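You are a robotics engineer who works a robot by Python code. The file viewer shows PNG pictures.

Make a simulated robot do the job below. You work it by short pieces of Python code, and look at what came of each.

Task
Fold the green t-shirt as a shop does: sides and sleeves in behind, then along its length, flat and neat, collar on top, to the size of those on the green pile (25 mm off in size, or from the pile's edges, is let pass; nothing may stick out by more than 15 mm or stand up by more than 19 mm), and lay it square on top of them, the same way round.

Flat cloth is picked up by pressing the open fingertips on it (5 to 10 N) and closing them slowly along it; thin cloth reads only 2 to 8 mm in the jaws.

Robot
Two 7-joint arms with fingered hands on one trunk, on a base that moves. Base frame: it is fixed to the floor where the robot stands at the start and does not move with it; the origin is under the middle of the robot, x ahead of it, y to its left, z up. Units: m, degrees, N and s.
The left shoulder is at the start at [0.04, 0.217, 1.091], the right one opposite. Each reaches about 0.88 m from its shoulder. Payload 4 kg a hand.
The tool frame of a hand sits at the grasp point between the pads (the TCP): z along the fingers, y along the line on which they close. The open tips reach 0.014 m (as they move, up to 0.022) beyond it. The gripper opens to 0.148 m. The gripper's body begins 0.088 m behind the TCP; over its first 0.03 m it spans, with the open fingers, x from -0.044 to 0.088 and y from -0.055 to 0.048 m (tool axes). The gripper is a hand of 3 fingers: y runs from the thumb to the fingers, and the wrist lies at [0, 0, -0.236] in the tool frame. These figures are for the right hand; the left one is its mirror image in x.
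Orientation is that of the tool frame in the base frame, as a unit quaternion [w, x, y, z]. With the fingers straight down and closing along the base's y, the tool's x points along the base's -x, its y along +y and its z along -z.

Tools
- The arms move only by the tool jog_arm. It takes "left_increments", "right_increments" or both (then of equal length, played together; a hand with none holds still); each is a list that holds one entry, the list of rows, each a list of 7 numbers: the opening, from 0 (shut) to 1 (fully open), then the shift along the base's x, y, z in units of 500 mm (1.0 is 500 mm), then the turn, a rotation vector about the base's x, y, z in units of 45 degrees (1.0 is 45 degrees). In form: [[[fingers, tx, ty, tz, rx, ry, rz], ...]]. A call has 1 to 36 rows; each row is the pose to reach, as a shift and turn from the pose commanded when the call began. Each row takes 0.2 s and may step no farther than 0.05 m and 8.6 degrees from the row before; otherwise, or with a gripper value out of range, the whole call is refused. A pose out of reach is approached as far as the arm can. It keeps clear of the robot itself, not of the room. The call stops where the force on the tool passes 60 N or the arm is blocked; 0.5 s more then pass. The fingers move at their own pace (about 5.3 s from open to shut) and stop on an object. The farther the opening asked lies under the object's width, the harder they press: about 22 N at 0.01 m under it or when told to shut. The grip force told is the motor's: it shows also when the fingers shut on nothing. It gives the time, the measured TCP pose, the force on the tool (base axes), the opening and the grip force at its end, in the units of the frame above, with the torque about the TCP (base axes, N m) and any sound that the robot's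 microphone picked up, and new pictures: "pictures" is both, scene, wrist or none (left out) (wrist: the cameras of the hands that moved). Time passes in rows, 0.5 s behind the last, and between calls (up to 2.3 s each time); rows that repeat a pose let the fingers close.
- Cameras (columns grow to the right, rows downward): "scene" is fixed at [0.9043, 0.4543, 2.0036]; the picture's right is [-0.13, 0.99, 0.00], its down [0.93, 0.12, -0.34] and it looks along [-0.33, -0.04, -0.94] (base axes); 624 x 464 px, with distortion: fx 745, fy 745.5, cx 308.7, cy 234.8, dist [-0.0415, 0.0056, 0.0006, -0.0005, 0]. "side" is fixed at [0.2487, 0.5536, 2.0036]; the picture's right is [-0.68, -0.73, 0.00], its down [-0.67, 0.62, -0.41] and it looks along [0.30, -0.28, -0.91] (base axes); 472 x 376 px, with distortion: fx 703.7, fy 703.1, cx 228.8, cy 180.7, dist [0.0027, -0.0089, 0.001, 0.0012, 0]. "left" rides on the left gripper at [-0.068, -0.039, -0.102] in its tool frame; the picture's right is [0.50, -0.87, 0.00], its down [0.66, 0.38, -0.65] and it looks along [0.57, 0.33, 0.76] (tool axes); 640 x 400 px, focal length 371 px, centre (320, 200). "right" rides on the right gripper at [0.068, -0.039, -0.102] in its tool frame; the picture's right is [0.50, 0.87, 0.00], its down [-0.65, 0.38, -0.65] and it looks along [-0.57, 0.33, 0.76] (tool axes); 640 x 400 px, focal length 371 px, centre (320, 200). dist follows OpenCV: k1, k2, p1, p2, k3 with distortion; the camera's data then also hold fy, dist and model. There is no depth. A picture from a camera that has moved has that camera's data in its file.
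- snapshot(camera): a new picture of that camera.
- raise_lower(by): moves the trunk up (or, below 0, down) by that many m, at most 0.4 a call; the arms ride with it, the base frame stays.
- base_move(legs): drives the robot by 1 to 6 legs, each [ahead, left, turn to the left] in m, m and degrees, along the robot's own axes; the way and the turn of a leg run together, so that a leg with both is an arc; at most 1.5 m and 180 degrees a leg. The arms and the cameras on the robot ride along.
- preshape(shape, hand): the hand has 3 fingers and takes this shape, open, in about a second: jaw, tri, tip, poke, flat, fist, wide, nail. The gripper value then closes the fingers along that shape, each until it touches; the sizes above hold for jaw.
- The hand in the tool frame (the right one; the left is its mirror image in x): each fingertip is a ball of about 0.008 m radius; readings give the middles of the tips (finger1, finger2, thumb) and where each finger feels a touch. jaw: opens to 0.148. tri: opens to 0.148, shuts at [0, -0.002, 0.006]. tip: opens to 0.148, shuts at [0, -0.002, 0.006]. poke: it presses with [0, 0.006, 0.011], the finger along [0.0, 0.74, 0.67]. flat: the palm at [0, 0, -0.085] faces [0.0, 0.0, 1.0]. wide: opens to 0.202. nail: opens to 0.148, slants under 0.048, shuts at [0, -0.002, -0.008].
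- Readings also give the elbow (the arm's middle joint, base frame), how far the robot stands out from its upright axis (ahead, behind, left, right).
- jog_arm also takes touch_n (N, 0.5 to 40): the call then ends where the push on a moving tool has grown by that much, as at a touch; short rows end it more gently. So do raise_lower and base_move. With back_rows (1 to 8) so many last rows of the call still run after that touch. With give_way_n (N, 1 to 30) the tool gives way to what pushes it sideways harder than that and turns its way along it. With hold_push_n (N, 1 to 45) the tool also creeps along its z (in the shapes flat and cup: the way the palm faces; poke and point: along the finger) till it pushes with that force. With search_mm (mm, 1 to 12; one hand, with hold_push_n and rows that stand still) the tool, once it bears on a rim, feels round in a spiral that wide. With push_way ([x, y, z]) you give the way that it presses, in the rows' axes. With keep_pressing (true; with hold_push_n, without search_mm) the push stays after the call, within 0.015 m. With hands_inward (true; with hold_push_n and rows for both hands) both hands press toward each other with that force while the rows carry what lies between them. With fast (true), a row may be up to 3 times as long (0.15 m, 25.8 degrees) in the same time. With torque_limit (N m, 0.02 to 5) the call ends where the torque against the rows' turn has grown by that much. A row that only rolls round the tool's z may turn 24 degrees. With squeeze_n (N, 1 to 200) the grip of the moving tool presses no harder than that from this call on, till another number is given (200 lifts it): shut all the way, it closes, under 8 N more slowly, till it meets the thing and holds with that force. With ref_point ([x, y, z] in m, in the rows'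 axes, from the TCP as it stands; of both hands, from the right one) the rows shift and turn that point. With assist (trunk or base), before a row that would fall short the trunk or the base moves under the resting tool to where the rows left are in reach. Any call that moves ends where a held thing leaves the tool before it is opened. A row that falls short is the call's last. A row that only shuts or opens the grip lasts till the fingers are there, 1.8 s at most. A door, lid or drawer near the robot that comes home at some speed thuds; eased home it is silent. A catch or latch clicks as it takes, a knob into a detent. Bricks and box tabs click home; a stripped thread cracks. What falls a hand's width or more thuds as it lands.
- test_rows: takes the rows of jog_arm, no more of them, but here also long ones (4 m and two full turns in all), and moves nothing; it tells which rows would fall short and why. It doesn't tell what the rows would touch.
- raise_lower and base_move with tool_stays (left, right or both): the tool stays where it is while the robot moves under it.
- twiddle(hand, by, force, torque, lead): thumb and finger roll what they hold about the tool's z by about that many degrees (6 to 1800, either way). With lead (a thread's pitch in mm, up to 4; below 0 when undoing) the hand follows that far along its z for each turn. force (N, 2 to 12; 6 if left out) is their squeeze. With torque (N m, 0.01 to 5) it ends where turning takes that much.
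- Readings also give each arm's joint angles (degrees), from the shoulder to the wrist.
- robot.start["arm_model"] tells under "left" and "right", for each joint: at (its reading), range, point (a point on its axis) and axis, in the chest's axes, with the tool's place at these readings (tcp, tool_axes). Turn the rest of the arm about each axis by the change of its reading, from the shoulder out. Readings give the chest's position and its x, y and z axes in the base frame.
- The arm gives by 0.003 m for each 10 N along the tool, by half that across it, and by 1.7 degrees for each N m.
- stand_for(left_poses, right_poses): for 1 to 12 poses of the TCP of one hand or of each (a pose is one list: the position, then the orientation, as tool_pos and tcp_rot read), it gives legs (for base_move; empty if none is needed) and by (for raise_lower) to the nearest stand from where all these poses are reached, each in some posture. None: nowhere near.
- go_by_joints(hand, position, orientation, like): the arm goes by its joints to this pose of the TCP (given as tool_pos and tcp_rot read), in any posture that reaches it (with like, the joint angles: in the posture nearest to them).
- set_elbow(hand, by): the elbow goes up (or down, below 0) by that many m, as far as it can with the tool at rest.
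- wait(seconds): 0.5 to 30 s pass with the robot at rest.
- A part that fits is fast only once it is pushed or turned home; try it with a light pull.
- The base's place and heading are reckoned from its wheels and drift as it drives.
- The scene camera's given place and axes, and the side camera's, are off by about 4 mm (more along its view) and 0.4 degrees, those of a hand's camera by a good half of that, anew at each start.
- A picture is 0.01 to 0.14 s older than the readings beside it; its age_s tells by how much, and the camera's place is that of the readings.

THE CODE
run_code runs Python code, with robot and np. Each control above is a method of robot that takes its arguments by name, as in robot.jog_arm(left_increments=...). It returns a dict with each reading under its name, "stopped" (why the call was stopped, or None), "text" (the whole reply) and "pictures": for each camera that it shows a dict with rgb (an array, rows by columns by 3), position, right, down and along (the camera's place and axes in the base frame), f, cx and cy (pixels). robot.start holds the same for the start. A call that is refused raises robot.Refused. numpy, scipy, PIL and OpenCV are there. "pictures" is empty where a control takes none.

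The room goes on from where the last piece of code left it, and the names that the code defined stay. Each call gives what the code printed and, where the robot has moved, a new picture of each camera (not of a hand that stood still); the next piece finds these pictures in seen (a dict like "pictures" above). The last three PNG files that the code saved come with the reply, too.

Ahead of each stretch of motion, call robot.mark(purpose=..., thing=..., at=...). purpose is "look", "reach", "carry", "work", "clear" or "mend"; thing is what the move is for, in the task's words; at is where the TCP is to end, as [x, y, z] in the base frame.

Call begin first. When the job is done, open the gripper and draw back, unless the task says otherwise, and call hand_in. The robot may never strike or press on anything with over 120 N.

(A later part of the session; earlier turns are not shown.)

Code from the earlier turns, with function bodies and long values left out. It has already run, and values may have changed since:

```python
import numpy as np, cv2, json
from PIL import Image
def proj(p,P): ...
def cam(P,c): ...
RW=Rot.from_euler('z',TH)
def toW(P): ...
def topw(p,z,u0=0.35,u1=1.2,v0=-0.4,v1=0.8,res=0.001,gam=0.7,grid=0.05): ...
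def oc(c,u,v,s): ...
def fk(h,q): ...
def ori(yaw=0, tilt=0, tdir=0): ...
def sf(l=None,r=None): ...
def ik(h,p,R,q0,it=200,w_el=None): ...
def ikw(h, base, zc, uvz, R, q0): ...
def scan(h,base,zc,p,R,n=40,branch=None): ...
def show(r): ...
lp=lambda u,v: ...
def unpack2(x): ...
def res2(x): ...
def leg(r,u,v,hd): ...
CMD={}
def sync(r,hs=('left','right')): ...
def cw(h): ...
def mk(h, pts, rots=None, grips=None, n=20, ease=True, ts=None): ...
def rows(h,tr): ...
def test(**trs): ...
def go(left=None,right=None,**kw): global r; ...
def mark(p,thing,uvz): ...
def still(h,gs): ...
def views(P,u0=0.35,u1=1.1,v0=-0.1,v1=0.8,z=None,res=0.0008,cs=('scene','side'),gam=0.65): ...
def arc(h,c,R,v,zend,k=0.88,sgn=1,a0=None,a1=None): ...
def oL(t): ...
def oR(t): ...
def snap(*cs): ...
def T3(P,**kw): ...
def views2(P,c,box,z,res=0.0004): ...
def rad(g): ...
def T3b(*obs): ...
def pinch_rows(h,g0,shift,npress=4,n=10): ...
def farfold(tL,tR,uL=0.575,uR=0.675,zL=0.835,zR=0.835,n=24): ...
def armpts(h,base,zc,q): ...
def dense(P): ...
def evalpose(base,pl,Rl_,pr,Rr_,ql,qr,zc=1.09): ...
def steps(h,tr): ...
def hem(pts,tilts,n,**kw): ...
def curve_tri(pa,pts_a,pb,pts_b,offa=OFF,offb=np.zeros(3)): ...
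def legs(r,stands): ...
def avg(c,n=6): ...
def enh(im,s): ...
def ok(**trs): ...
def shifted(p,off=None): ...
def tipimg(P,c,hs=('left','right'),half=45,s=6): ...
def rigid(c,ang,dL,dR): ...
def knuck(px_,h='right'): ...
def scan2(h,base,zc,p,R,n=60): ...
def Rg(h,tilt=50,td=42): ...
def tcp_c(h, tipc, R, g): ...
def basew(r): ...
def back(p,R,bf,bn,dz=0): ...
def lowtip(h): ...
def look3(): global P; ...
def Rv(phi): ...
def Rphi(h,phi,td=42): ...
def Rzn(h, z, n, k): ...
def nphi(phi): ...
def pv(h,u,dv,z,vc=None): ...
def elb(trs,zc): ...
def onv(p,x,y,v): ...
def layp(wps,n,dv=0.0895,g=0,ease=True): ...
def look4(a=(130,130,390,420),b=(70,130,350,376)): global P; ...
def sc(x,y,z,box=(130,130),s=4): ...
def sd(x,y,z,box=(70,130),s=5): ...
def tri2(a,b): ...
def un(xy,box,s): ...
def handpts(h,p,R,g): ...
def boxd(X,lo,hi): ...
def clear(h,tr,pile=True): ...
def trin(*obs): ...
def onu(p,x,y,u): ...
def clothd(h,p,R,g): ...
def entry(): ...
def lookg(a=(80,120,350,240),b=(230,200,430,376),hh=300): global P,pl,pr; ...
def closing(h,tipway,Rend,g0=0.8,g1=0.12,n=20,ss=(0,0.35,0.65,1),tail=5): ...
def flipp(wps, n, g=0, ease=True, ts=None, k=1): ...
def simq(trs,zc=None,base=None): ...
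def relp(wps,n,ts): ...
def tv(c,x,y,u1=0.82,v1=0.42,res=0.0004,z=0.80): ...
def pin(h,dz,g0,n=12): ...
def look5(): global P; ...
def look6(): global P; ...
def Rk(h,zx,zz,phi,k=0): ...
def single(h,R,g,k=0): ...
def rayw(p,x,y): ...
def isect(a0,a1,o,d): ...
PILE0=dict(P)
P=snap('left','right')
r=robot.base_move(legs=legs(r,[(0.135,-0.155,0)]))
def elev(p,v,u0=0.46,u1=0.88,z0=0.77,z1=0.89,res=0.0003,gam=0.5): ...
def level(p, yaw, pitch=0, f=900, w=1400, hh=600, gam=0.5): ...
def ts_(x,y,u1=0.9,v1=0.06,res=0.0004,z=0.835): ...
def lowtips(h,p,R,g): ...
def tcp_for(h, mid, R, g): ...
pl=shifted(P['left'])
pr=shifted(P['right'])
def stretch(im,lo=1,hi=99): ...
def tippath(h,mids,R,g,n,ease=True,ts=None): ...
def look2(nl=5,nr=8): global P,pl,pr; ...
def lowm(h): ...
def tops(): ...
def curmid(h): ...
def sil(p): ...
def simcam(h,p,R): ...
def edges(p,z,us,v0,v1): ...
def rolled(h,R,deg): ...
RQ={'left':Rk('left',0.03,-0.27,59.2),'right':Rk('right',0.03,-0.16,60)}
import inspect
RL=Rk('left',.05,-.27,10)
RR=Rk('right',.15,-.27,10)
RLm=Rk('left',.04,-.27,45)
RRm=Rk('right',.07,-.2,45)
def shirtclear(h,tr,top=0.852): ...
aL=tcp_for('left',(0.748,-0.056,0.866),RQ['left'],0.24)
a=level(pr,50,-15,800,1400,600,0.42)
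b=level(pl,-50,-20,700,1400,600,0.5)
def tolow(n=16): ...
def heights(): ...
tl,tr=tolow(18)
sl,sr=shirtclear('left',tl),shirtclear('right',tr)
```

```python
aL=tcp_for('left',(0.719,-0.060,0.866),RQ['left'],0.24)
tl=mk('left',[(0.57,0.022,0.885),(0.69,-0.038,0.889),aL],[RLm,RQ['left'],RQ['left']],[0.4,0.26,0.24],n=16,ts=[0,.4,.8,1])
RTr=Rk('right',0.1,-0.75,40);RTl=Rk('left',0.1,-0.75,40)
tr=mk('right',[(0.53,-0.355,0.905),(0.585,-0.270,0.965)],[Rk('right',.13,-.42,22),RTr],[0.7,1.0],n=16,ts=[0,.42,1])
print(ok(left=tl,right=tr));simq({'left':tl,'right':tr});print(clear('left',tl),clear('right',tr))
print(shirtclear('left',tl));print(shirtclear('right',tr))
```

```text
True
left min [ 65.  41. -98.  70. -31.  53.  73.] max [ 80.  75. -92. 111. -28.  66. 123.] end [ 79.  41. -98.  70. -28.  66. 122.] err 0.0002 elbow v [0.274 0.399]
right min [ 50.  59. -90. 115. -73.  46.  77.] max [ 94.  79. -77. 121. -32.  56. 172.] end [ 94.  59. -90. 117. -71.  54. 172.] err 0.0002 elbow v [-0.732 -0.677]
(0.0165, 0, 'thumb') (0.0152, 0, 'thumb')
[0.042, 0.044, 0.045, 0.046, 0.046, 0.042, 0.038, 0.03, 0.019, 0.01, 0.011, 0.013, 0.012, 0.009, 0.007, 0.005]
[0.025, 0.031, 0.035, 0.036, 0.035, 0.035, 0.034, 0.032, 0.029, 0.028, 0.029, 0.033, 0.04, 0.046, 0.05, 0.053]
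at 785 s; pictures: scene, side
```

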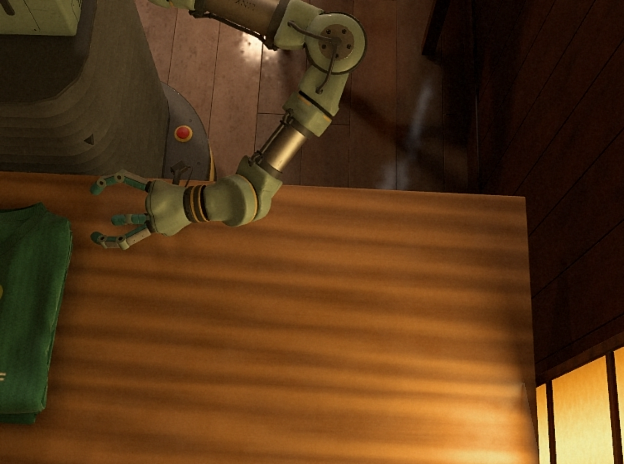

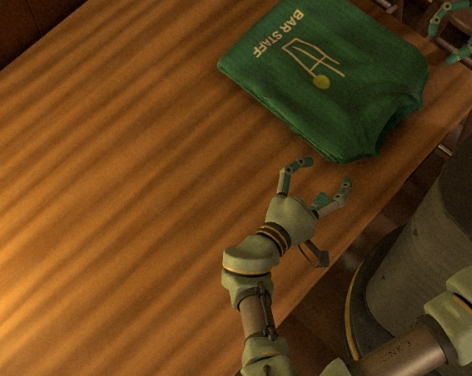

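```python
RTr=Rk('right',0.1,-0.75,35);RTl=Rk('left',0.1,-0.75,35)
tr=mk('right',[(0.53,-0.355,0.905),(0.585,-0.270,0.965)],[Rk('right',.13,-.42,20),RTr],[0.7,1.0],n=16,ts=[0,.42,1])
simq({'right':tr});print(min(shirtclear('right',tr)))
mark('work','green t-shirt',tcp_for('left',(0.719,-0.051,0.835),RQ['left'],0.24))
if ok(left=tl,right=tr):
    go(tl,tr)
    t2l=tippath('left',[(0.719,-0.059,0.851),(0.720,-0.053,0.840),(0.720,-0.051,0.830)],RQ['left'],0.24,9,ease=False)
    if ok(left=t2l):
        go(t2l,None,touch_n=12)
        print(lowm('left'))
look2();tops()
print(toW(np.array(pr['position'])))
Image.fromarray(topw(pr,0.828,0.46,0.88,-0.36,-0.16,0.0004,0.5,0.02)).save('tr.png')
print(edges(pr,0.828,[0.55,0.57,0.59,0.62,0.65,0.68,0.71,0.74,0.77,0.80,0.82],-0.345,-0.295))
```

```text
right min [ 50.  59. -84. 115. -74.  46.  76.] max [ 90.  79. -77. 121. -32.  57. 168.] end [ 90.  59. -84. 117. -74.  57. 168.] err 0.0001 elbow v [-0.732 -0.677]
0.025
t 789.2 stopped None base [0.1543, -0.1585, 5.1] chest z 1.0774
  left W [ 0.7235 -0.0669  0.8773] F [-0.8, -2.2, 1.4] w 0.0343 grip 0.1 q [ 80.  42. -99.  72. -27.  65. 122.] elbow [0.47 0.27 1.02]
     tips [[-0.0218, 0.0121, 0.0061], [0.0226, 0.0139, 0.0054], [0.0006, -0.0263, 0.0063]] {}
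  right W [ 0.5878 -0.2793  0.9614] F [-1.4, -0.7, -0.5] w 0.1478 grip 0.1 q [ 91.  60. -86. 118. -74.  55. 170.] elbow [ 0.4  -0.69  1.08]
     tips [[0.0716, 0.041, 0.0059], [-0.0712, 0.041, 0.0063], [0.0, -0.0816, 0.006]] {}
t 792.2 stopped stopped in row 9 (left hand): the force on the tool changed by as much as was asked; the commanded pose now lies on the row's line, as far along as the tool got base [0.1543, -0.1585, 5.1] chest z 1.0774
  left W [ 0.7251 -0.0605  0.8506] F [0.7, -3.1, 8.3] w 0.0363 grip 0.1 q [ 77.  41. -98.  68. -27.  68. 117.] elbow [0.47 0.26 1.01]
     tips [[-0.0218, 0.0121, 0.0061], [0.0205, 0.0127, 0.0058], [0.0006, -0.0263, 0.0063]] {}
  right W [ 0.5877 -0.2794  0.9613] F [-1.3, -0.4, -0.3] w 0.1478 grip 0.0 q [ 90.  60. -86. 118. -73.  55. 170.] elbow [ 0.4  -0.69  1.08]
     tips [[0.0716, 0.041, 0.0059], [-0.0712, 0.041, 0.0063], [0.0, -0.0816, 0.006]] {}
[[0.6983, -0.0543, 0.8356], [0.742, -0.053, 0.8383]]
[ 0.499  -0.3346  1.0344]
[np.float64(-0.3014), np.float64(-0.3006), np.float64(-0.3), np.float64(-0.336), np.float64(-0.3392), np.float64(-0.3182), np.float64(-0.3222), np.float64(-0.3226), np.float64(-0.3242), np.float64(-0.3198), np.float64(-0.3162)]
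at 794 s; pictures: scene, right, left, side, top.png, tr.png
```

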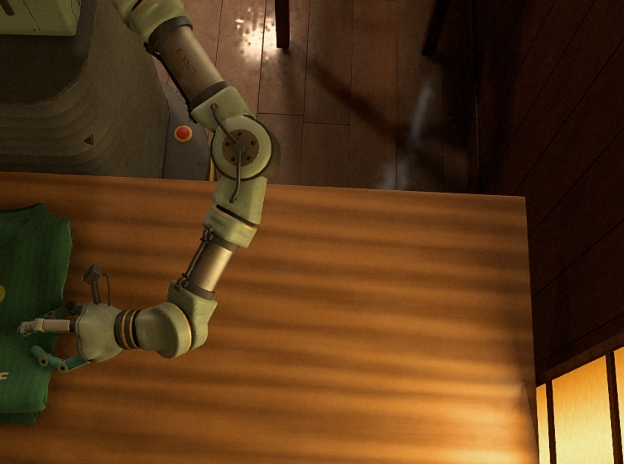

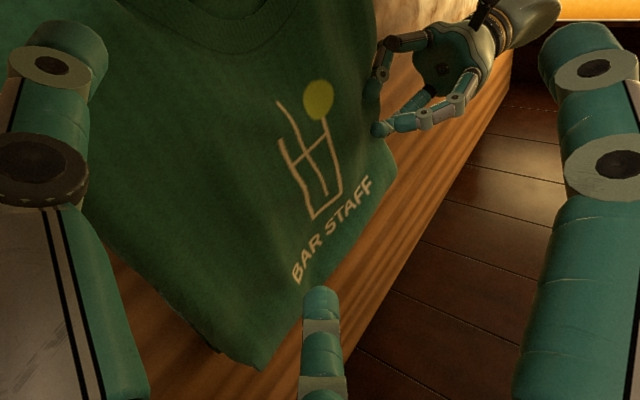

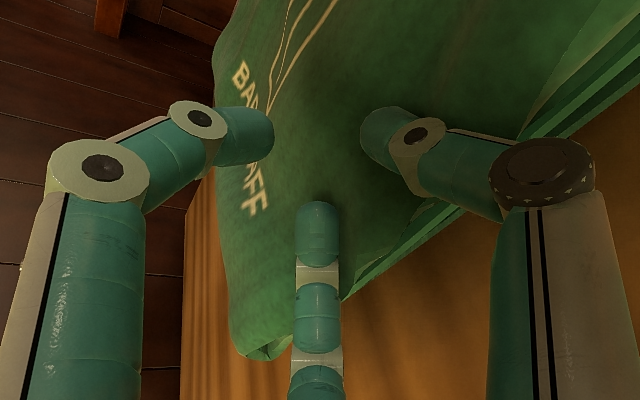

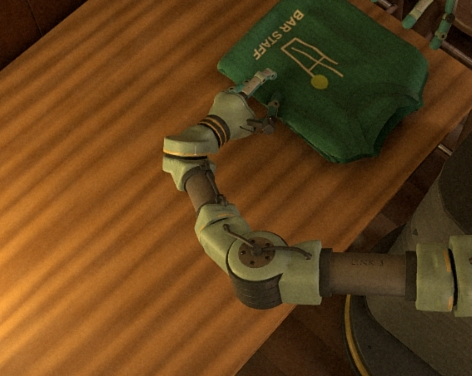

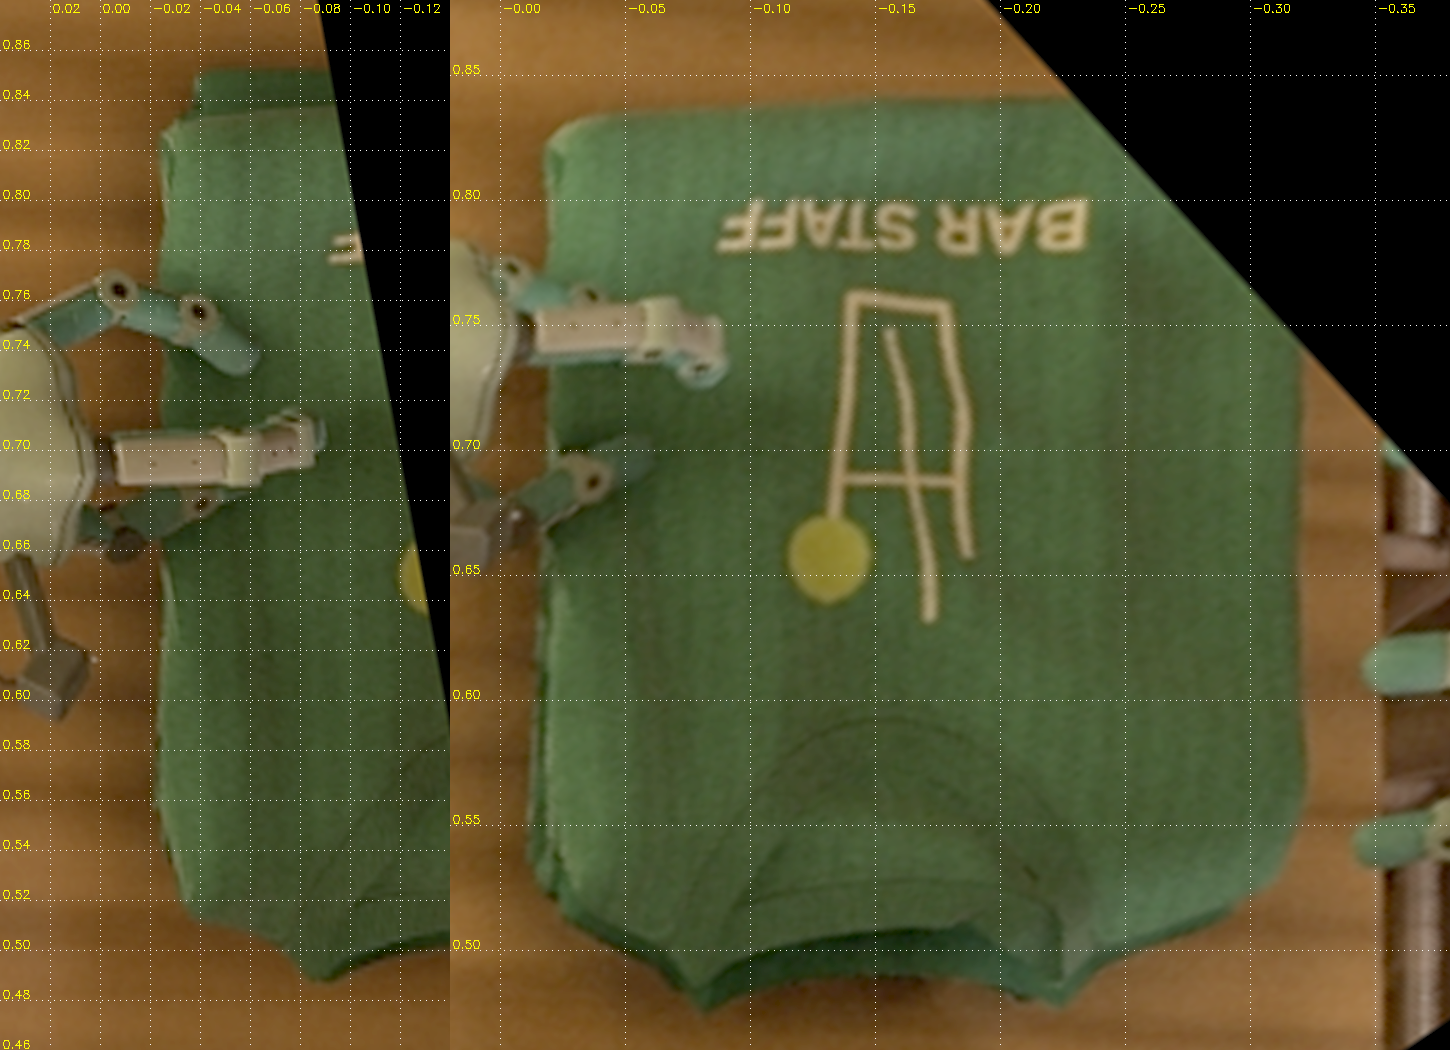

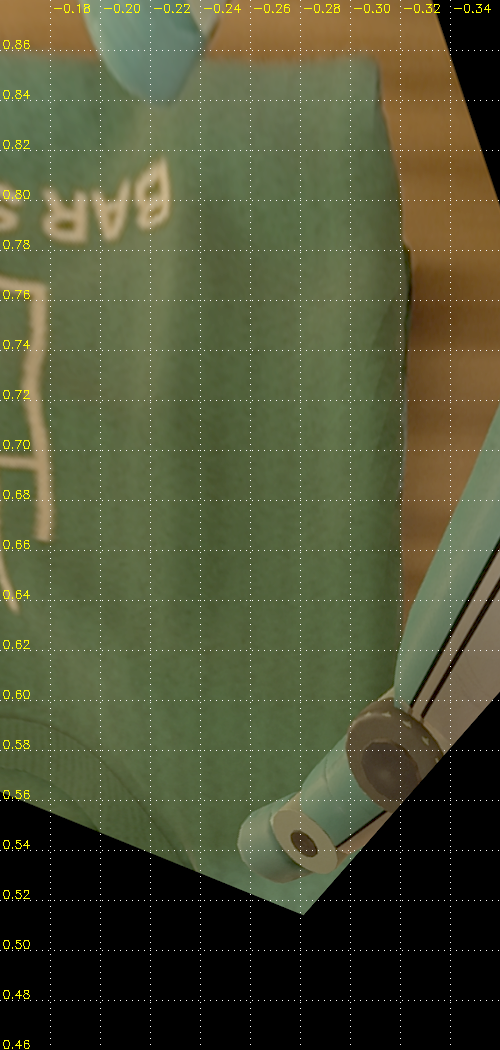

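```python
print(type(PILE0), list(PILE0.keys()) if hasattr(PILE0,'keys') else PILE0)
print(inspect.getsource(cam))
cands=[k for k,v in globals().items() if isinstance(v,dict) and 'side' in v and isinstance(v['side'],dict)]
print(cands)
p0=cam(robot.start['pictures'],'side')
A=topw(p0,0.812,0.46,0.88,-0.36,0.02,0.0005,0.6,0.02)
B=topw(cam(P,'side'),0.835,0.46,0.88,-0.36,0.02,0.0005,0.6,0.02)
Image.fromarray(np.hstack([A,B])).save('cmp.png')
```

```text
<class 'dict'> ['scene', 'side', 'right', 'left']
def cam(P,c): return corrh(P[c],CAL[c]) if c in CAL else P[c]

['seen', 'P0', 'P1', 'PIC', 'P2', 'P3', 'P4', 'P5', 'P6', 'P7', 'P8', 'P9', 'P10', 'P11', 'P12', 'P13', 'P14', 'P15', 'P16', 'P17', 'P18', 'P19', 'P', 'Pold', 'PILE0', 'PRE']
at 794 s; pictures: cmp.png
```

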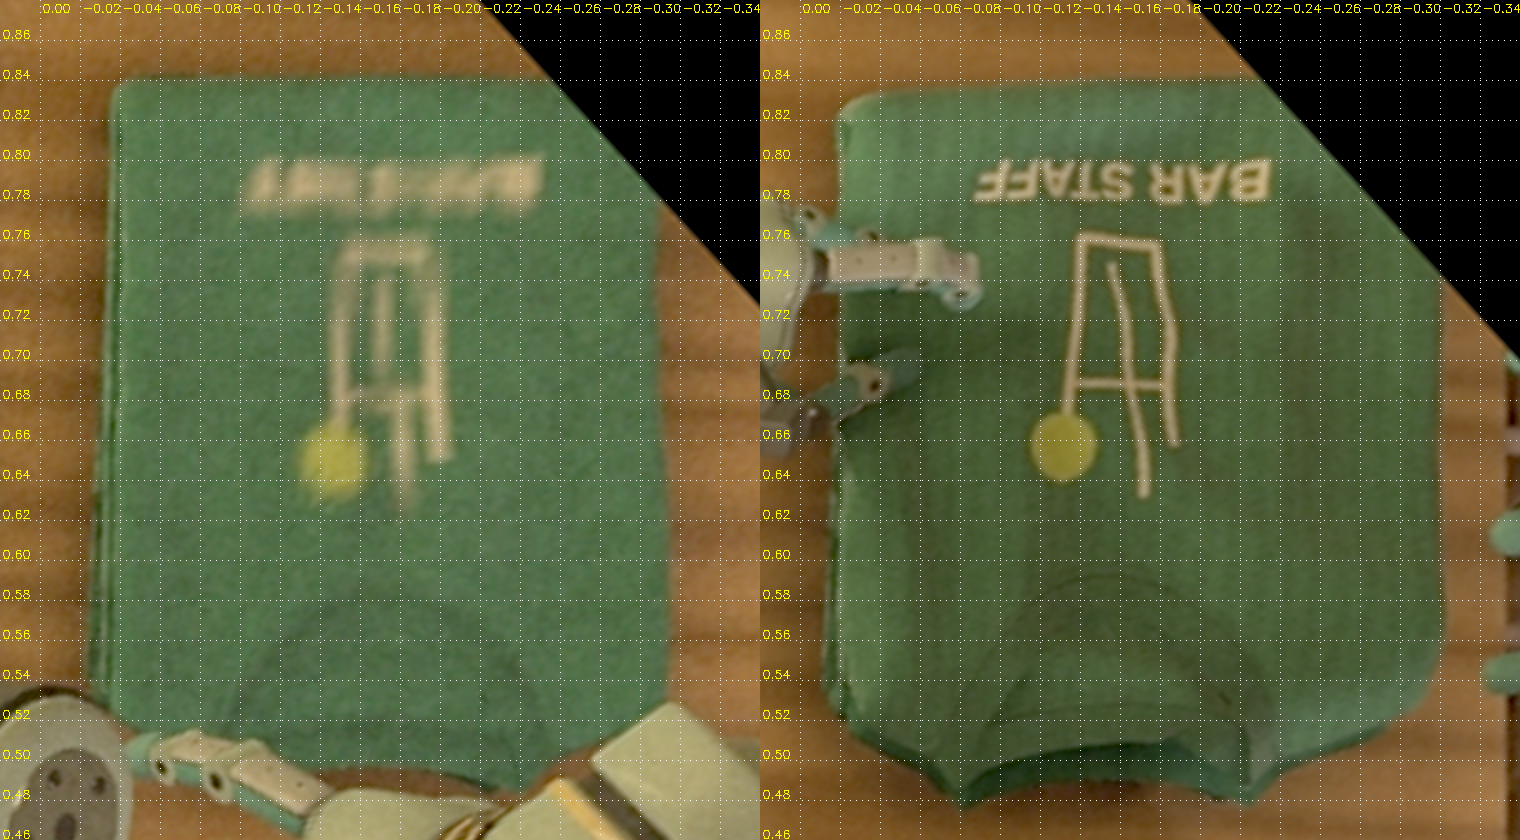

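```python
sync(r,['left']);CMD['left'][2]=0.24
tl,_=tolow(17)
sl=shirtclear('left',tl);print(sl,clear('left',tl))
mark('look','green t-shirt',(0.515,0.032,0.848))
if ok(left=tl) and min(sl[5:])>0.002:
    go(tl,None);look2();tops()
    Image.fromarray(np.vstack([elev(pl,-0.04),sil(pl)[:, :1400] if sil(pl).shape[1]>=1400 else np.pad(sil(pl),((0,0),(0,1400-sil(pl).shape[1]),(0,0)))])).save('elev.png')
    Image.fromarray(topw(pr,0.828,0.46,0.88,-0.36,0.02,0.0004,0.5,0.02)).save('tr.png')
    print(edges(pr,0.828,[0.68,0.71,0.74,0.77,0.80,0.82],-0.345,-0.295))
```

```text
[-0.011, -0.011, -0.011, -0.008, 0.002, 0.01, 0.009, 0.016, 0.03, 0.039, 0.043, 0.047, 0.047, 0.046, 0.044, 0.042, 0.04] (0.0117, 16, 'thumb')
t 799.3 stopped None base [0.1543, -0.1585, 5.1] chest z 1.0774
  left W [0.5188 0.0244 0.845 ] F [0.0, -2.1, 1.7] w 0.0729 grip 0.0 q [ 63.  76. -91. 112. -31.  52.  70.] elbow [0.29 0.39 1.02]
     tips [[-0.0389, 0.0228, 0.0062], [0.0383, 0.0222, 0.0059], [-0.0001, -0.0434, 0.0057]] {}
  right W [ 0.5877 -0.2787  0.9615] F [-1.0, -0.4, -0.1] w 0.1478 grip 0.0 q [ 90.  60. -86. 118. -73.  55. 170.] elbow [ 0.4  -0.69  1.08]
     tips [[0.0716, 0.041, 0.0059], [-0.0712, 0.041, 0.0063], [0.0, -0.0816, 0.006]] {}
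[np.float64(-0.3144), np.float64(-0.3222), np.float64(-0.3226), np.float64(-0.3242), np.float64(-0.3198), np.float64(-0.3162)]
at 799 s; pictures: scene, left, side, top.png, elev.png, tr.png
```

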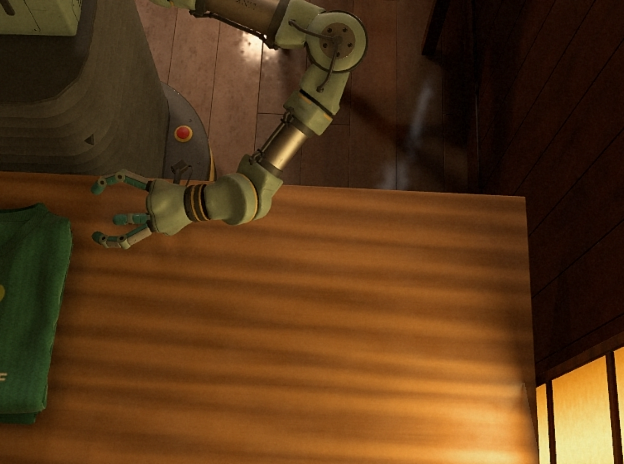

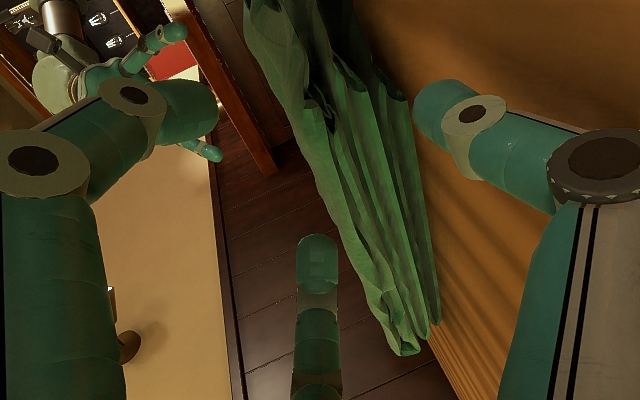

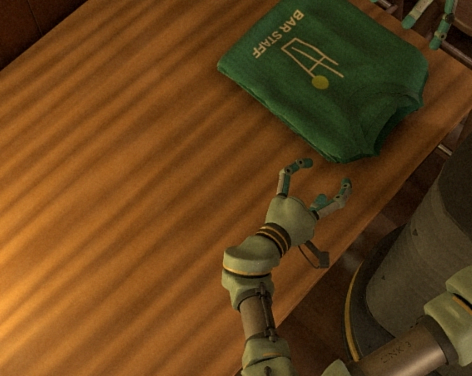

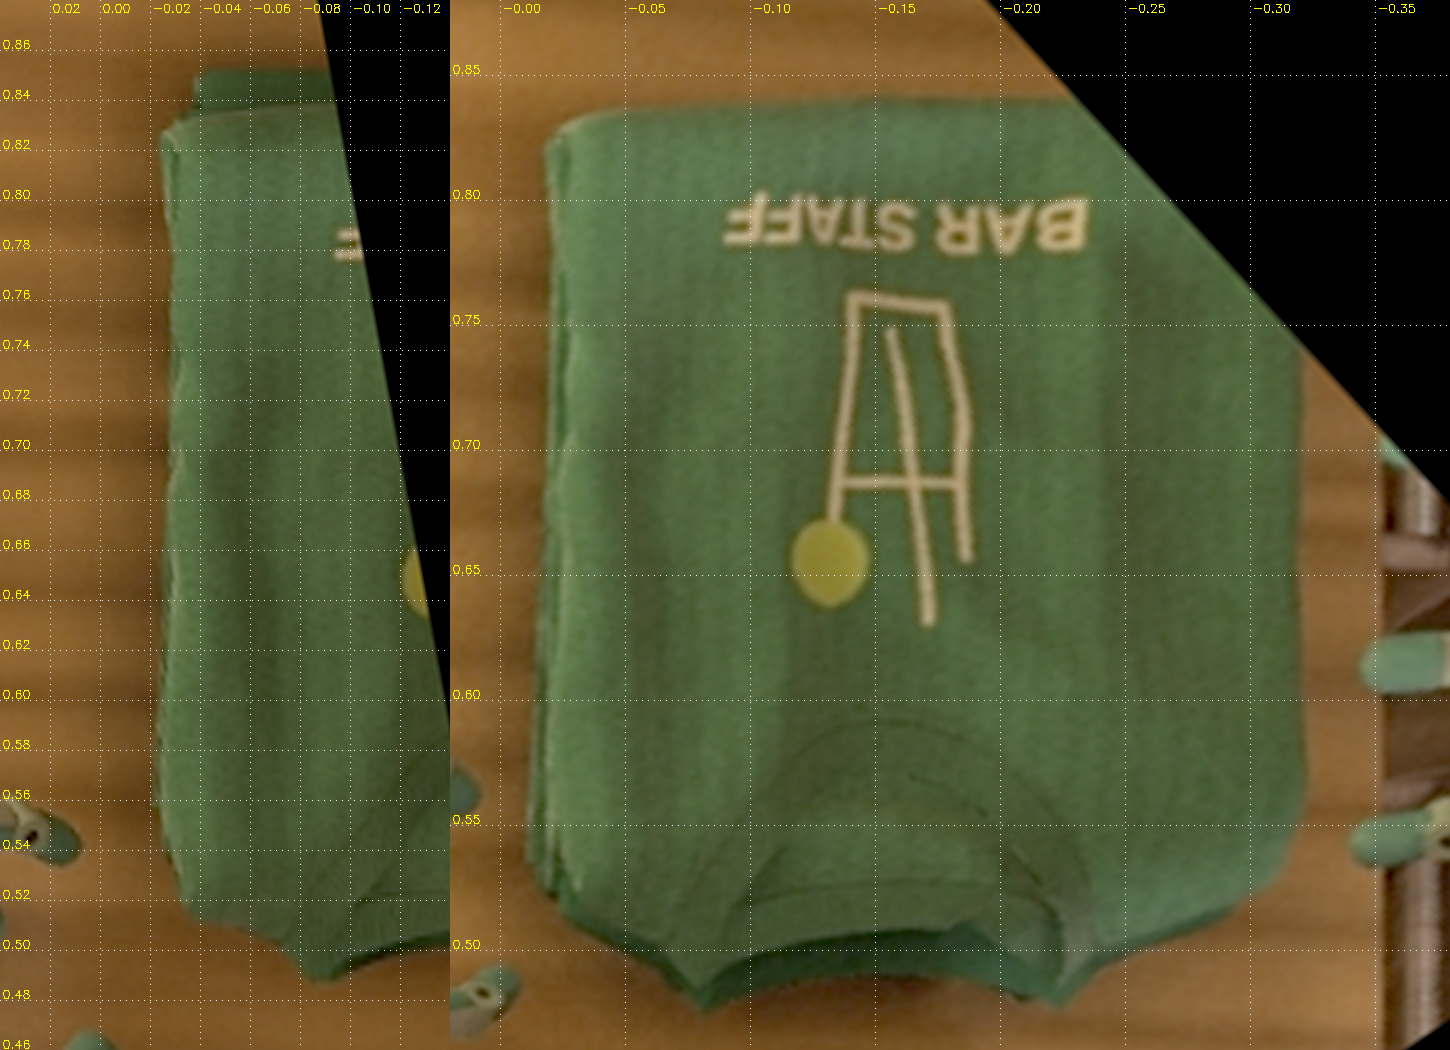

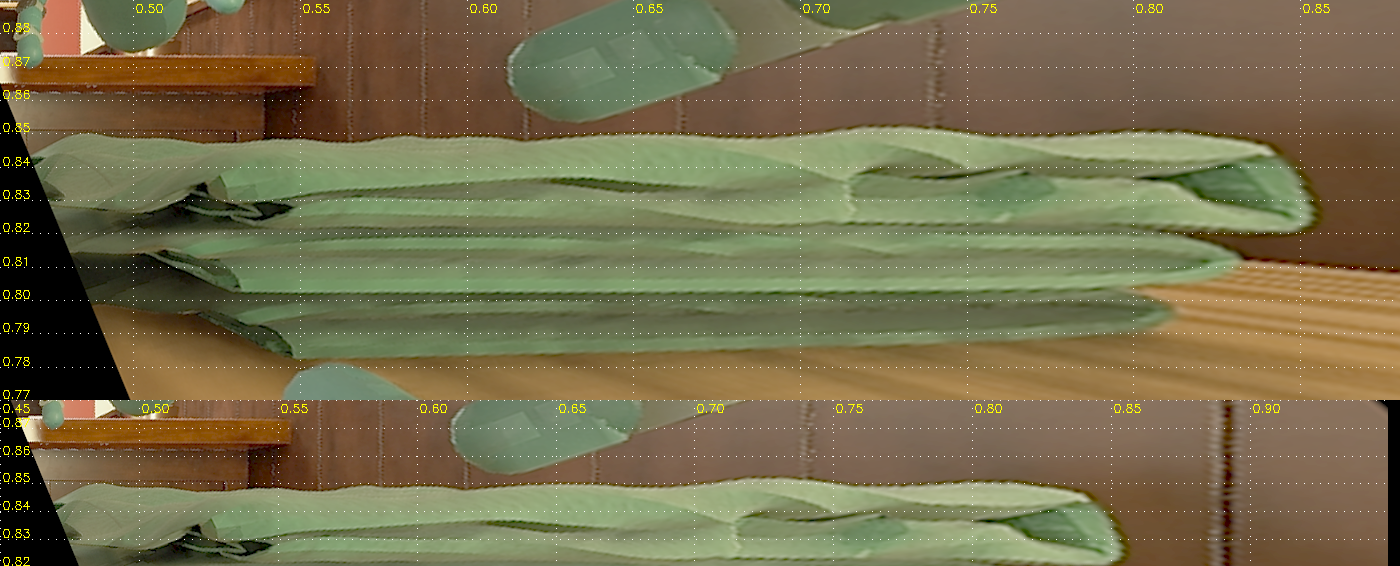

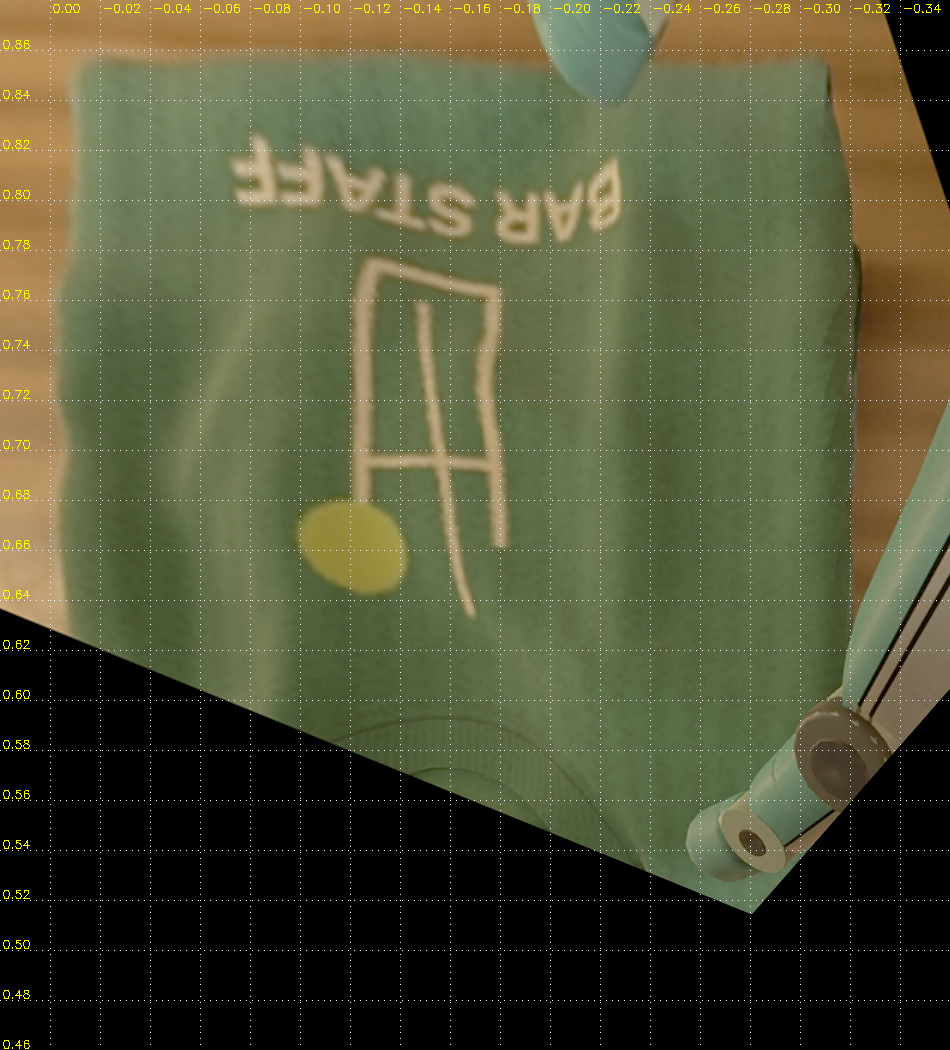

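```python
RTr2=Rk('right',0.1,-0.75,30);RTl2=Rk('left',0.1,-0.75,30)
eL=(0.525,-0.070,1.01);eR=(0.525,-0.280,1.01)
tl=mk('left',[(0.515,0.025,0.915),eL],[Rk('left',.07,-.42,18),RTl2],[0.7,1.0],n=14,ts=[0,.42,1])
tr=mk('right',[eR],[RTr2],[1.0],n=14)
print(ok(left=tl,right=tr));simq({'left':tl,'right':tr});print(clear('left',tl),clear('right',tr))
print(shirtclear('left',tl));print(shirtclear('right',tr))
```

```text
True
left min [  64.   61. -106.  112.  -69.   44.   73.] max [114.  78. -91. 129. -32.  53. 172.] end [ 114.   61. -106.  129.  -64.   44.  172.] err 0.0002 elbow v [0.359 0.405]
right min [ 91.  59. -86. 117. -74.  56. 168.] max [ 96.  66. -82. 128. -73.  58. 171.] end [ 96.  66. -82. 128. -73.  58. 171.] err 0.0001 elbow v [-0.699 -0.678]
(0.0162, 0, 'thumb') (0.0882, 0, 'thumb')
[0.042, 0.046, 0.05, 0.056, 0.057, 0.057, 0.058, 0.057, 0.058, 0.061, 0.068, 0.077, 0.086, 0.092]
[0.051, 0.053, 0.056, 0.059, 0.063, 0.067, 0.07, 0.074, 0.078, 0.082, 0.085, 0.088, 0.09, 0.092]
at 799 s; pictures: scene, side
```

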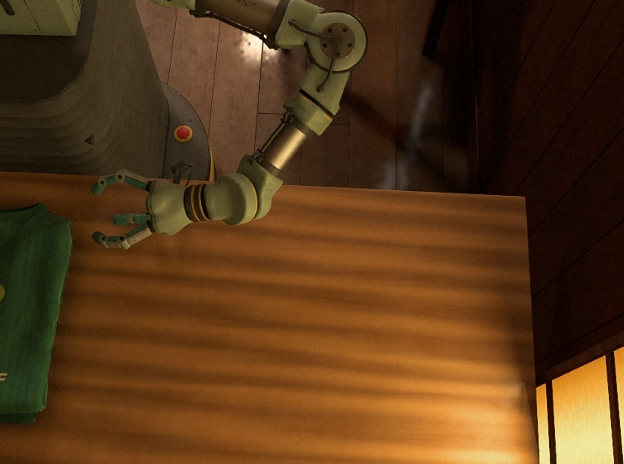

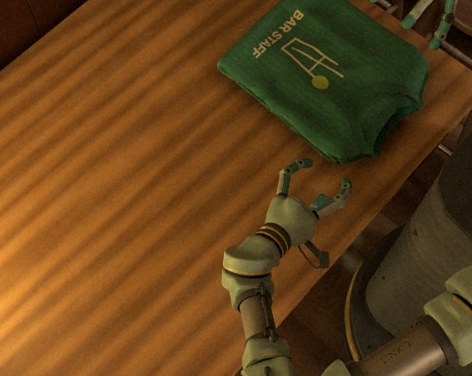

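```python
for phi,zz in((22,-0.75),(20,-0.85),(25,-0.65)):
    RTr2=Rk('right',0.1,zz,phi);RTl2=Rk('left',0.1,zz,phi)
    eL=(0.53,-0.078,1.0);eR=(0.53,-0.272,1.0)
    tl=mk('left',[(0.515,0.025,0.915),eL],[Rk('left',.07,-.42,15),RTl2],[0.7,1.0],n=14,ts=[0,.42,1])
    tr=mk('right',[eR],[RTr2],[1.0],n=14)
    print(phi,zz);simq({'left':tl,'right':tr})
    for h,e,R,v in(('left',eL,RTl2,-0.027),('right',eR,RTr2,-0.321)):
        c=simcam(h,e,R);print(h,toW(c['position']).round(3),proj(c,RW.apply([[u,v,0.83] for u in(0.53,0.56,0.6,0.7,0.84)])).round().tolist())
```

```text
22 -0.75
left min [ 64.  60. -95. 112. -72.  48.  73.] max [104.  78. -91. 128. -32.  53. 168.] end [104.  60. -95. 128. -72.  48. 168.] err 0.0002 elbow v [0.356 0.405]
right min [ 91.  59. -86. 117. -75.  56. 164.] max [ 95.  64. -83. 128. -74.  57. 168.] end [ 95.  64. -83. 128. -75.  57. 164.] err 0.0001 elbow v [-0.695 -0.677]
left [ 0.443 -0.001  1.058] [[682.0, 86.0], [643.0, 139.0], [602.0, 194.0], [535.0, 285.0], [481.0, 356.0]]
right [ 0.443 -0.348  1.056] [[-38.0, 87.0], [1.0, 140.0], [41.0, 195.0], [108.0, 285.0], [161.0, 356.0]]
20 -0.85
left min [ 64.  58. -95. 112. -75.  50.  73.] max [106.  78. -91. 128. -32.  53. 169.] end [106.  58. -95. 128. -75.  52. 169.] err 0.0002 elbow v [0.35  0.405]
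right min [ 91.  59. -86. 117. -77.  56. 165.] max [ 97.  63. -84. 127. -74.  60. 168.] end [ 97.  63. -84. 127. -77.  60. 165.] err 0.0001 elbow v [-0.689 -0.677]
left [ 0.443 -0.003  1.062] [[662.0, 71.0], [627.0, 124.0], [590.0, 180.0], [529.0, 272.0], [481.0, 346.0]]
right [ 0.444 -0.346  1.06 ] [[-18.0, 71.0], [17.0, 125.0], [53.0, 180.0], [113.0, 273.0], [161.0, 347.0]]
25 -0.65
left min [ 64.  62. -95. 112. -68.  44.  73.] max [102.  78. -91. 129. -32.  53. 167.] end [102.  62. -95. 129. -68.  44. 167.] err 0.0002 elbow v [0.362 0.405]
right min [ 91.  59. -86. 117. -74.  53. 163.] max [ 92.  66. -81. 128. -71.  56. 168.] end [ 92.  66. -81. 128. -71.  53. 163.] err 0.0001 elbow v [-0.7   -0.678]
left [0.443 0.001 1.055] [[700.0, 111.0], [656.0, 162.0], [610.0, 215.0], [535.0, 301.0], [477.0, 368.0]]
right [ 0.443 -0.35   1.053] [[-56.0, 111.0], [-12.0, 162.0], [33.0, 215.0], [107.0, 301.0], [165.0, 368.0]]
at 799 s; pictures: none, as the robot has not moved
```

```python
lim={h:np.array([j['range'] for j in robot.start['arm_model'][h]['joints']]) if isinstance(robot.start['arm_model'][h],dict) and 'joints' in robot.start['arm_model'][h] else None for h in('left','right')}
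print(lim['left'])
def vis(h,c,v):
    uv=proj(c,RW.apply([[u,v,0.83] for u in(0.53,0.57,0.62,0.7,0.78,0.84)]))
    x=uv[:,0] if h=='right' else 640-uv[:,0];y=uv[:,1]
    m=np.minimum.reduce([x-(125+np.clip(y-250,0,150)*0.25),505-x,y-15,390-y,np.maximum(np.abs(x-322)-35,275-y)])
    return m.min(),uv
b=basew(r);res={}
for h,v in(('left',-0.027),('right',-0.321)):
    out=[]
    q0=np.array(r[h+'_joint angles'])
    for zx in(0.1,0.4,0.7,1.0,1.5):
      for zz in(-0.75,-1.1,-1.6,-2.4):
        for phi in(-20,-10,0,10,20,30):
            R=Rk(h,zx,zz,phi)
            c0=toW(simcam(h,(0,0,0),R)['position'])
            for cu in(0.36,0.42,0.48,0.54):
              for cz in(1.08,1.14):
                e=np.array([cu,v,cz])-c0
                m,uv=vis(h,simcam(h,e,R),v)
                if m>8: out.append((zx,zz,phi,cu,cz,round(m),e.round(3)))
    print(h,len(out));res[h]=[]
    for o in out:
        q,e,el=ikw(h,b,1.077,o[-1],Rk(h,*o[:3]),q0)
        if e<0.001 and q[6]<162 and el[1]>-0.73: res[h].append((np.abs(q-q0).max().round(),o,q.round(),el.round(2)))
    res[h].sort(key=lambda t:t[0])
    for t in res[h][:8]: print(t)
```

```text
None
left 60
right 60
at 799 s; pictures: none, as the robot has not moved
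```

```python
for h,v in(('left',-0.027),('right',-0.321)):
    out=[]
    q0=np.array(r[h+'_joint angles'])
    for zx in(0.1,0.4,0.7,1.0,1.5):
      for zz in(-0.75,-1.1,-1.6,-2.4,-4):
        for phi in(-60,-40,-20,0,20):
            R=Rk(h,zx,zz,phi)
            c0=toW(simcam(h,(0,0,0),R)['position'])
            for cu in(0.42,0.48,0.54):
              for cz in(1.10,):
                e=np.array([cu,v,cz])-c0
                m,uv=vis(h,simcam(h,e,R),v)
                if m>0: out.append((zx,zz,phi,cu,cz,round(m),e.round(3)))
    print(h,len(out))
    for o in out:
        q,e,el=ikw(h,b,1.077,o[-1],Rk(h,*o[:3]),q0)
        print(o,round(e,3),q.round(),el.round(2))
```

```text
left 10
(0.1, -1.6, 20, 0.42, 1.1, 6, array([ 0.504, -0.07 ,  1.01 ])) 0.0 [ 145.   42. -133.  129.  -54.   44.  172.] [0.36 0.28 1.3 ]
(0.1, -4, 20, 0.42, 1.1, 45, array([ 0.492, -0.015,  0.992])) 0.03 [ 154.   31. -147.  123.  -47.   58.  172.] [0.34 0.23 1.36]
(0.1, -4, 20, 0.48, 1.1, 3, array([ 0.552, -0.015,  0.992])) 0.008 [ 149.   28. -147.  115.  -49.   57.  172.] [0.37 0.21 1.35]
(0.4, -1.6, 20, 0.42, 1.1, 7, array([ 0.516, -0.054,  1.016])) 0.013 [ 155.   38. -147.  131.  -44.   33.  172.] [0.32 0.27 1.34]
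(0.4, -2.4, 20, 0.42, 1.1, 6, array([ 0.508, -0.033,  1.004])) 0.028 [ 155.   35. -147.  126.  -46.   46.  172.] [0.33 0.25 1.35]
(0.4, -4, 0, 0.42, 1.1, 6, array([ 0.508, -0.061,  1.011])) 0.0 [123.  40. -98. 127. -90.  86. 171.] [0.43 0.27 1.24]
(0.4, -4, 20, 0.42, 1.1, 54, array([ 0.496, -0.009,  0.996])) 0.051 [ 155.   33. -147.  121.  -49.   60.  172.] [0.33 0.24 1.35]
(0.7, -2.4, 20, 0.42, 1.1, 24, array([ 0.514, -0.024,  1.011])) 0.056 [ 156.   38. -147.  124.  -47.   48.  172.] [0.32 0.27 1.34]
(0.7, -4, 20, 0.42, 1.1, 30, array([ 0.5  , -0.004,  1.001])) 0.069 [ 156.   35. -147.  119.  -50.   62.  172.] [0.33 0.25 1.35]
(1.0, -4, 20, 0.42, 1.1, 6, array([ 0.505, -0.   ,  1.005])) 0.084 [ 156.   37. -147.  118.  -51.   62.  172.] [0.32 0.26 1.35]
right 10
(0.1, -1.6, 20, 0.42, 1.1, 7, array([ 0.503, -0.279,  1.012])) 0.0 [ 143.   49. -130.  129.  -61.   52.  172.] [ 0.35 -0.64  1.27]
(0.1, -4, 20, 0.42, 1.1, 45, array([ 0.492, -0.333,  0.994])) 0.029 [ 155.   37. -147.  123.  -53.   63.  172.] [ 0.33 -0.58  1.34]
(0.1, -4, 20, 0.48, 1.1, 4, array([ 0.552, -0.333,  0.994])) 0.006 [ 149.   33. -147.  116.  -54.   61.  172.] [ 0.36 -0.56  1.34]
(0.4, -1.6, 20, 0.42, 1.1, 6, array([ 0.516, -0.295,  1.018])) 0.013 [ 156.   44. -147.  131.  -50.   39.  172.] [ 0.31 -0.62  1.32]
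(0.4, -2.4, 20, 0.42, 1.1, 6, array([ 0.507, -0.315,  1.006])) 0.027 [ 156.   41. -147.  126.  -52.   51.  172.] [ 0.32 -0.61  1.33]
(0.4, -4, 0, 0.42, 1.1, 6, array([ 0.507, -0.287,  1.012])) 0.0 [121.  45. -94. 128. -92.  91. 168.] [ 0.42 -0.62  1.22]
(0.4, -4, 20, 0.42, 1.1, 54, array([ 0.496, -0.339,  0.998])) 0.049 [ 155.   39. -147.  121.  -55.   65.  172.] [ 0.33 -0.6   1.34]
(0.7, -2.4, 20, 0.42, 1.1, 24, array([ 0.514, -0.324,  1.013])) 0.053 [ 157.   44. -147.  124.  -54.   54.  172.] [ 0.31 -0.62  1.32]
(0.7, -4, 20, 0.42, 1.1, 30, array([ 0.501, -0.344,  1.003])) 0.066 [ 156.   41. -147.  120.  -56.   66.  172.] [ 0.32 -0.61  1.33]
(1.0, -4, 20, 0.42, 1.1, 6, array([ 0.505, -0.347,  1.007])) 0.081 [ 157.   43. -147.  119.  -57.   67.  172.] [ 0.31 -0.62  1.32]
at 799 s; pictures: none, as the robot has not moved
```

```python
RTr2=Rk('right',0.1,-0.75,18);RTl2=Rk('left',0.1,-0.75,18)
eL=(0.515,-0.085,1.04);eR=(0.515,-0.275,1.04)
tl=mk('left',[(0.512,0.025,0.925),eL],[Rk('left',.07,-.42,13),RTl2],[0.7,1.0],n=15,ts=[0,.42,1])
tr=mk('right',[eR],[RTr2],[1.0],n=15)
print(ok(left=tl,right=tr));simq({'left':tl,'right':tr});print(clear('left',tl),clear('right',tr))
print(shirtclear('left',tl));print(shirtclear('right',tr))
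for h,e,R,v in(('left',eL,RTl2,-0.027),('right',eR,RTr2,-0.321)):
    c=simcam(h,e,R);print(h,toW(c['position']).round(3),proj(c,RW.apply([[u,v,0.83] for u in(0.53,0.56,0.6,0.7,0.84)])).round().tolist())
```

```text
True
left min [ 64.  59. -91. 112. -71.  51.  72.] max [108.  79. -90. 130. -32.  53. 168.] end [108.  59. -91. 130. -71.  51. 168.] err 0.0001 elbow v [0.354 0.407]
right min [ 91.  59. -86. 117. -74.  56. 162.] max [ 99.  65. -79. 128. -72.  61. 168.] end [ 99.  65. -79. 128. -72.  61. 162.] err 0.0002 elbow v [-0.697 -0.678]
(0.0163, 0, 'thumb') (0.0887, 0, 'thumb')
[0.042, 0.046, 0.051, 0.057, 0.058, 0.058, 0.061, 0.064, 0.066, 0.07, 0.078, 0.088, 0.099, 0.108, 0.114]
[0.052, 0.055, 0.058, 0.063, 0.068, 0.073, 0.078, 0.084, 0.09, 0.095, 0.1, 0.105, 0.109, 0.112, 0.114]
left [ 0.428 -0.004  1.093] [[729.0, 65.0], [692.0, 116.0], [652.0, 171.0], [586.0, 263.0], [532.0, 337.0]]
right [ 0.428 -0.355  1.091] [[-61.0, 59.0], [-27.0, 110.0], [8.0, 164.0], [69.0, 255.0], [119.0, 330.0]]
at 799 s; pictures: scene, side
```

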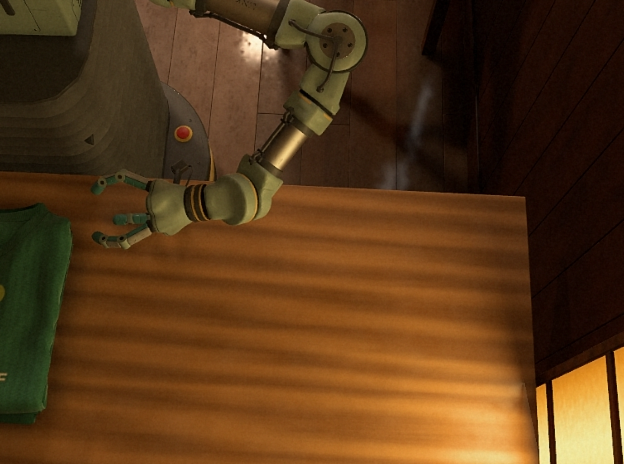

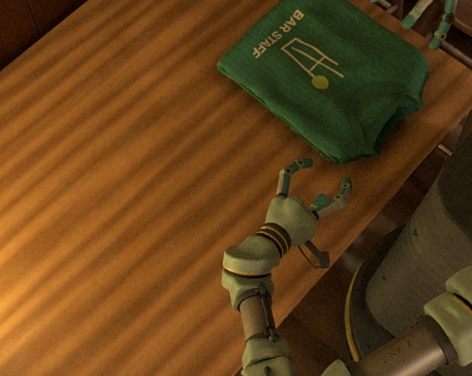

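```python
Pn={c:avg(c,12) for c in('scene','side')}
s0=cam(PILE0,'side');s1=cam(Pn,'side');c0=cam(PILE0,'scene');c1=cam(Pn,'scene')
def strip(p,z,v0,v1): return topw(p,z,0.48,0.87,v0,v1,0.00035,0.55,0.01)
Image.fromarray(np.hstack([strip(c0,0.808,-0.07,0.0),strip(c1,0.832,-0.07,0.0),strip(s0,0.808,-0.07,0.0),strip(s1,0.832,-0.07,0.0),strip(s0,0.812,-0.35,-0.28),strip(s1,0.841,-0.35,-0.28)])).save('cmp.png')
us=[0.56,0.58,0.62,0.66,0.70,0.73]
print('pile R',np.array(edges(s0,0.812,us,-0.335,-0.29)))
print('shirt R',np.array(edges(s1,0.841,us,-0.335,-0.29)))
us=[0.56,0.58,0.62,0.66,0.70,0.74,0.78,0.81]
print('pile L',np.array(edges(c0,0.808,us,-0.06,-0.005)))
print('shirt L',np.array(edges(c1,0.83,us,-0.06,-0.005)))
```

```text
pile R [-0.3152 -0.3152 -0.3144 -0.312  -0.3098 -0.308 ]
shirt R [-0.3176 -0.3176 -0.3156 -0.3144 -0.3156 -0.3118]
pile L [-0.0278 -0.0288 -0.031  -0.0332 -0.0354 -0.0358 -0.0368 -0.0378]
shirt L [-0.0202 -0.0202 -0.022  -0.0226 -0.025  -0.0258 -0.0266 -0.023 ]
at 799 s; pictures: cmp.png
```

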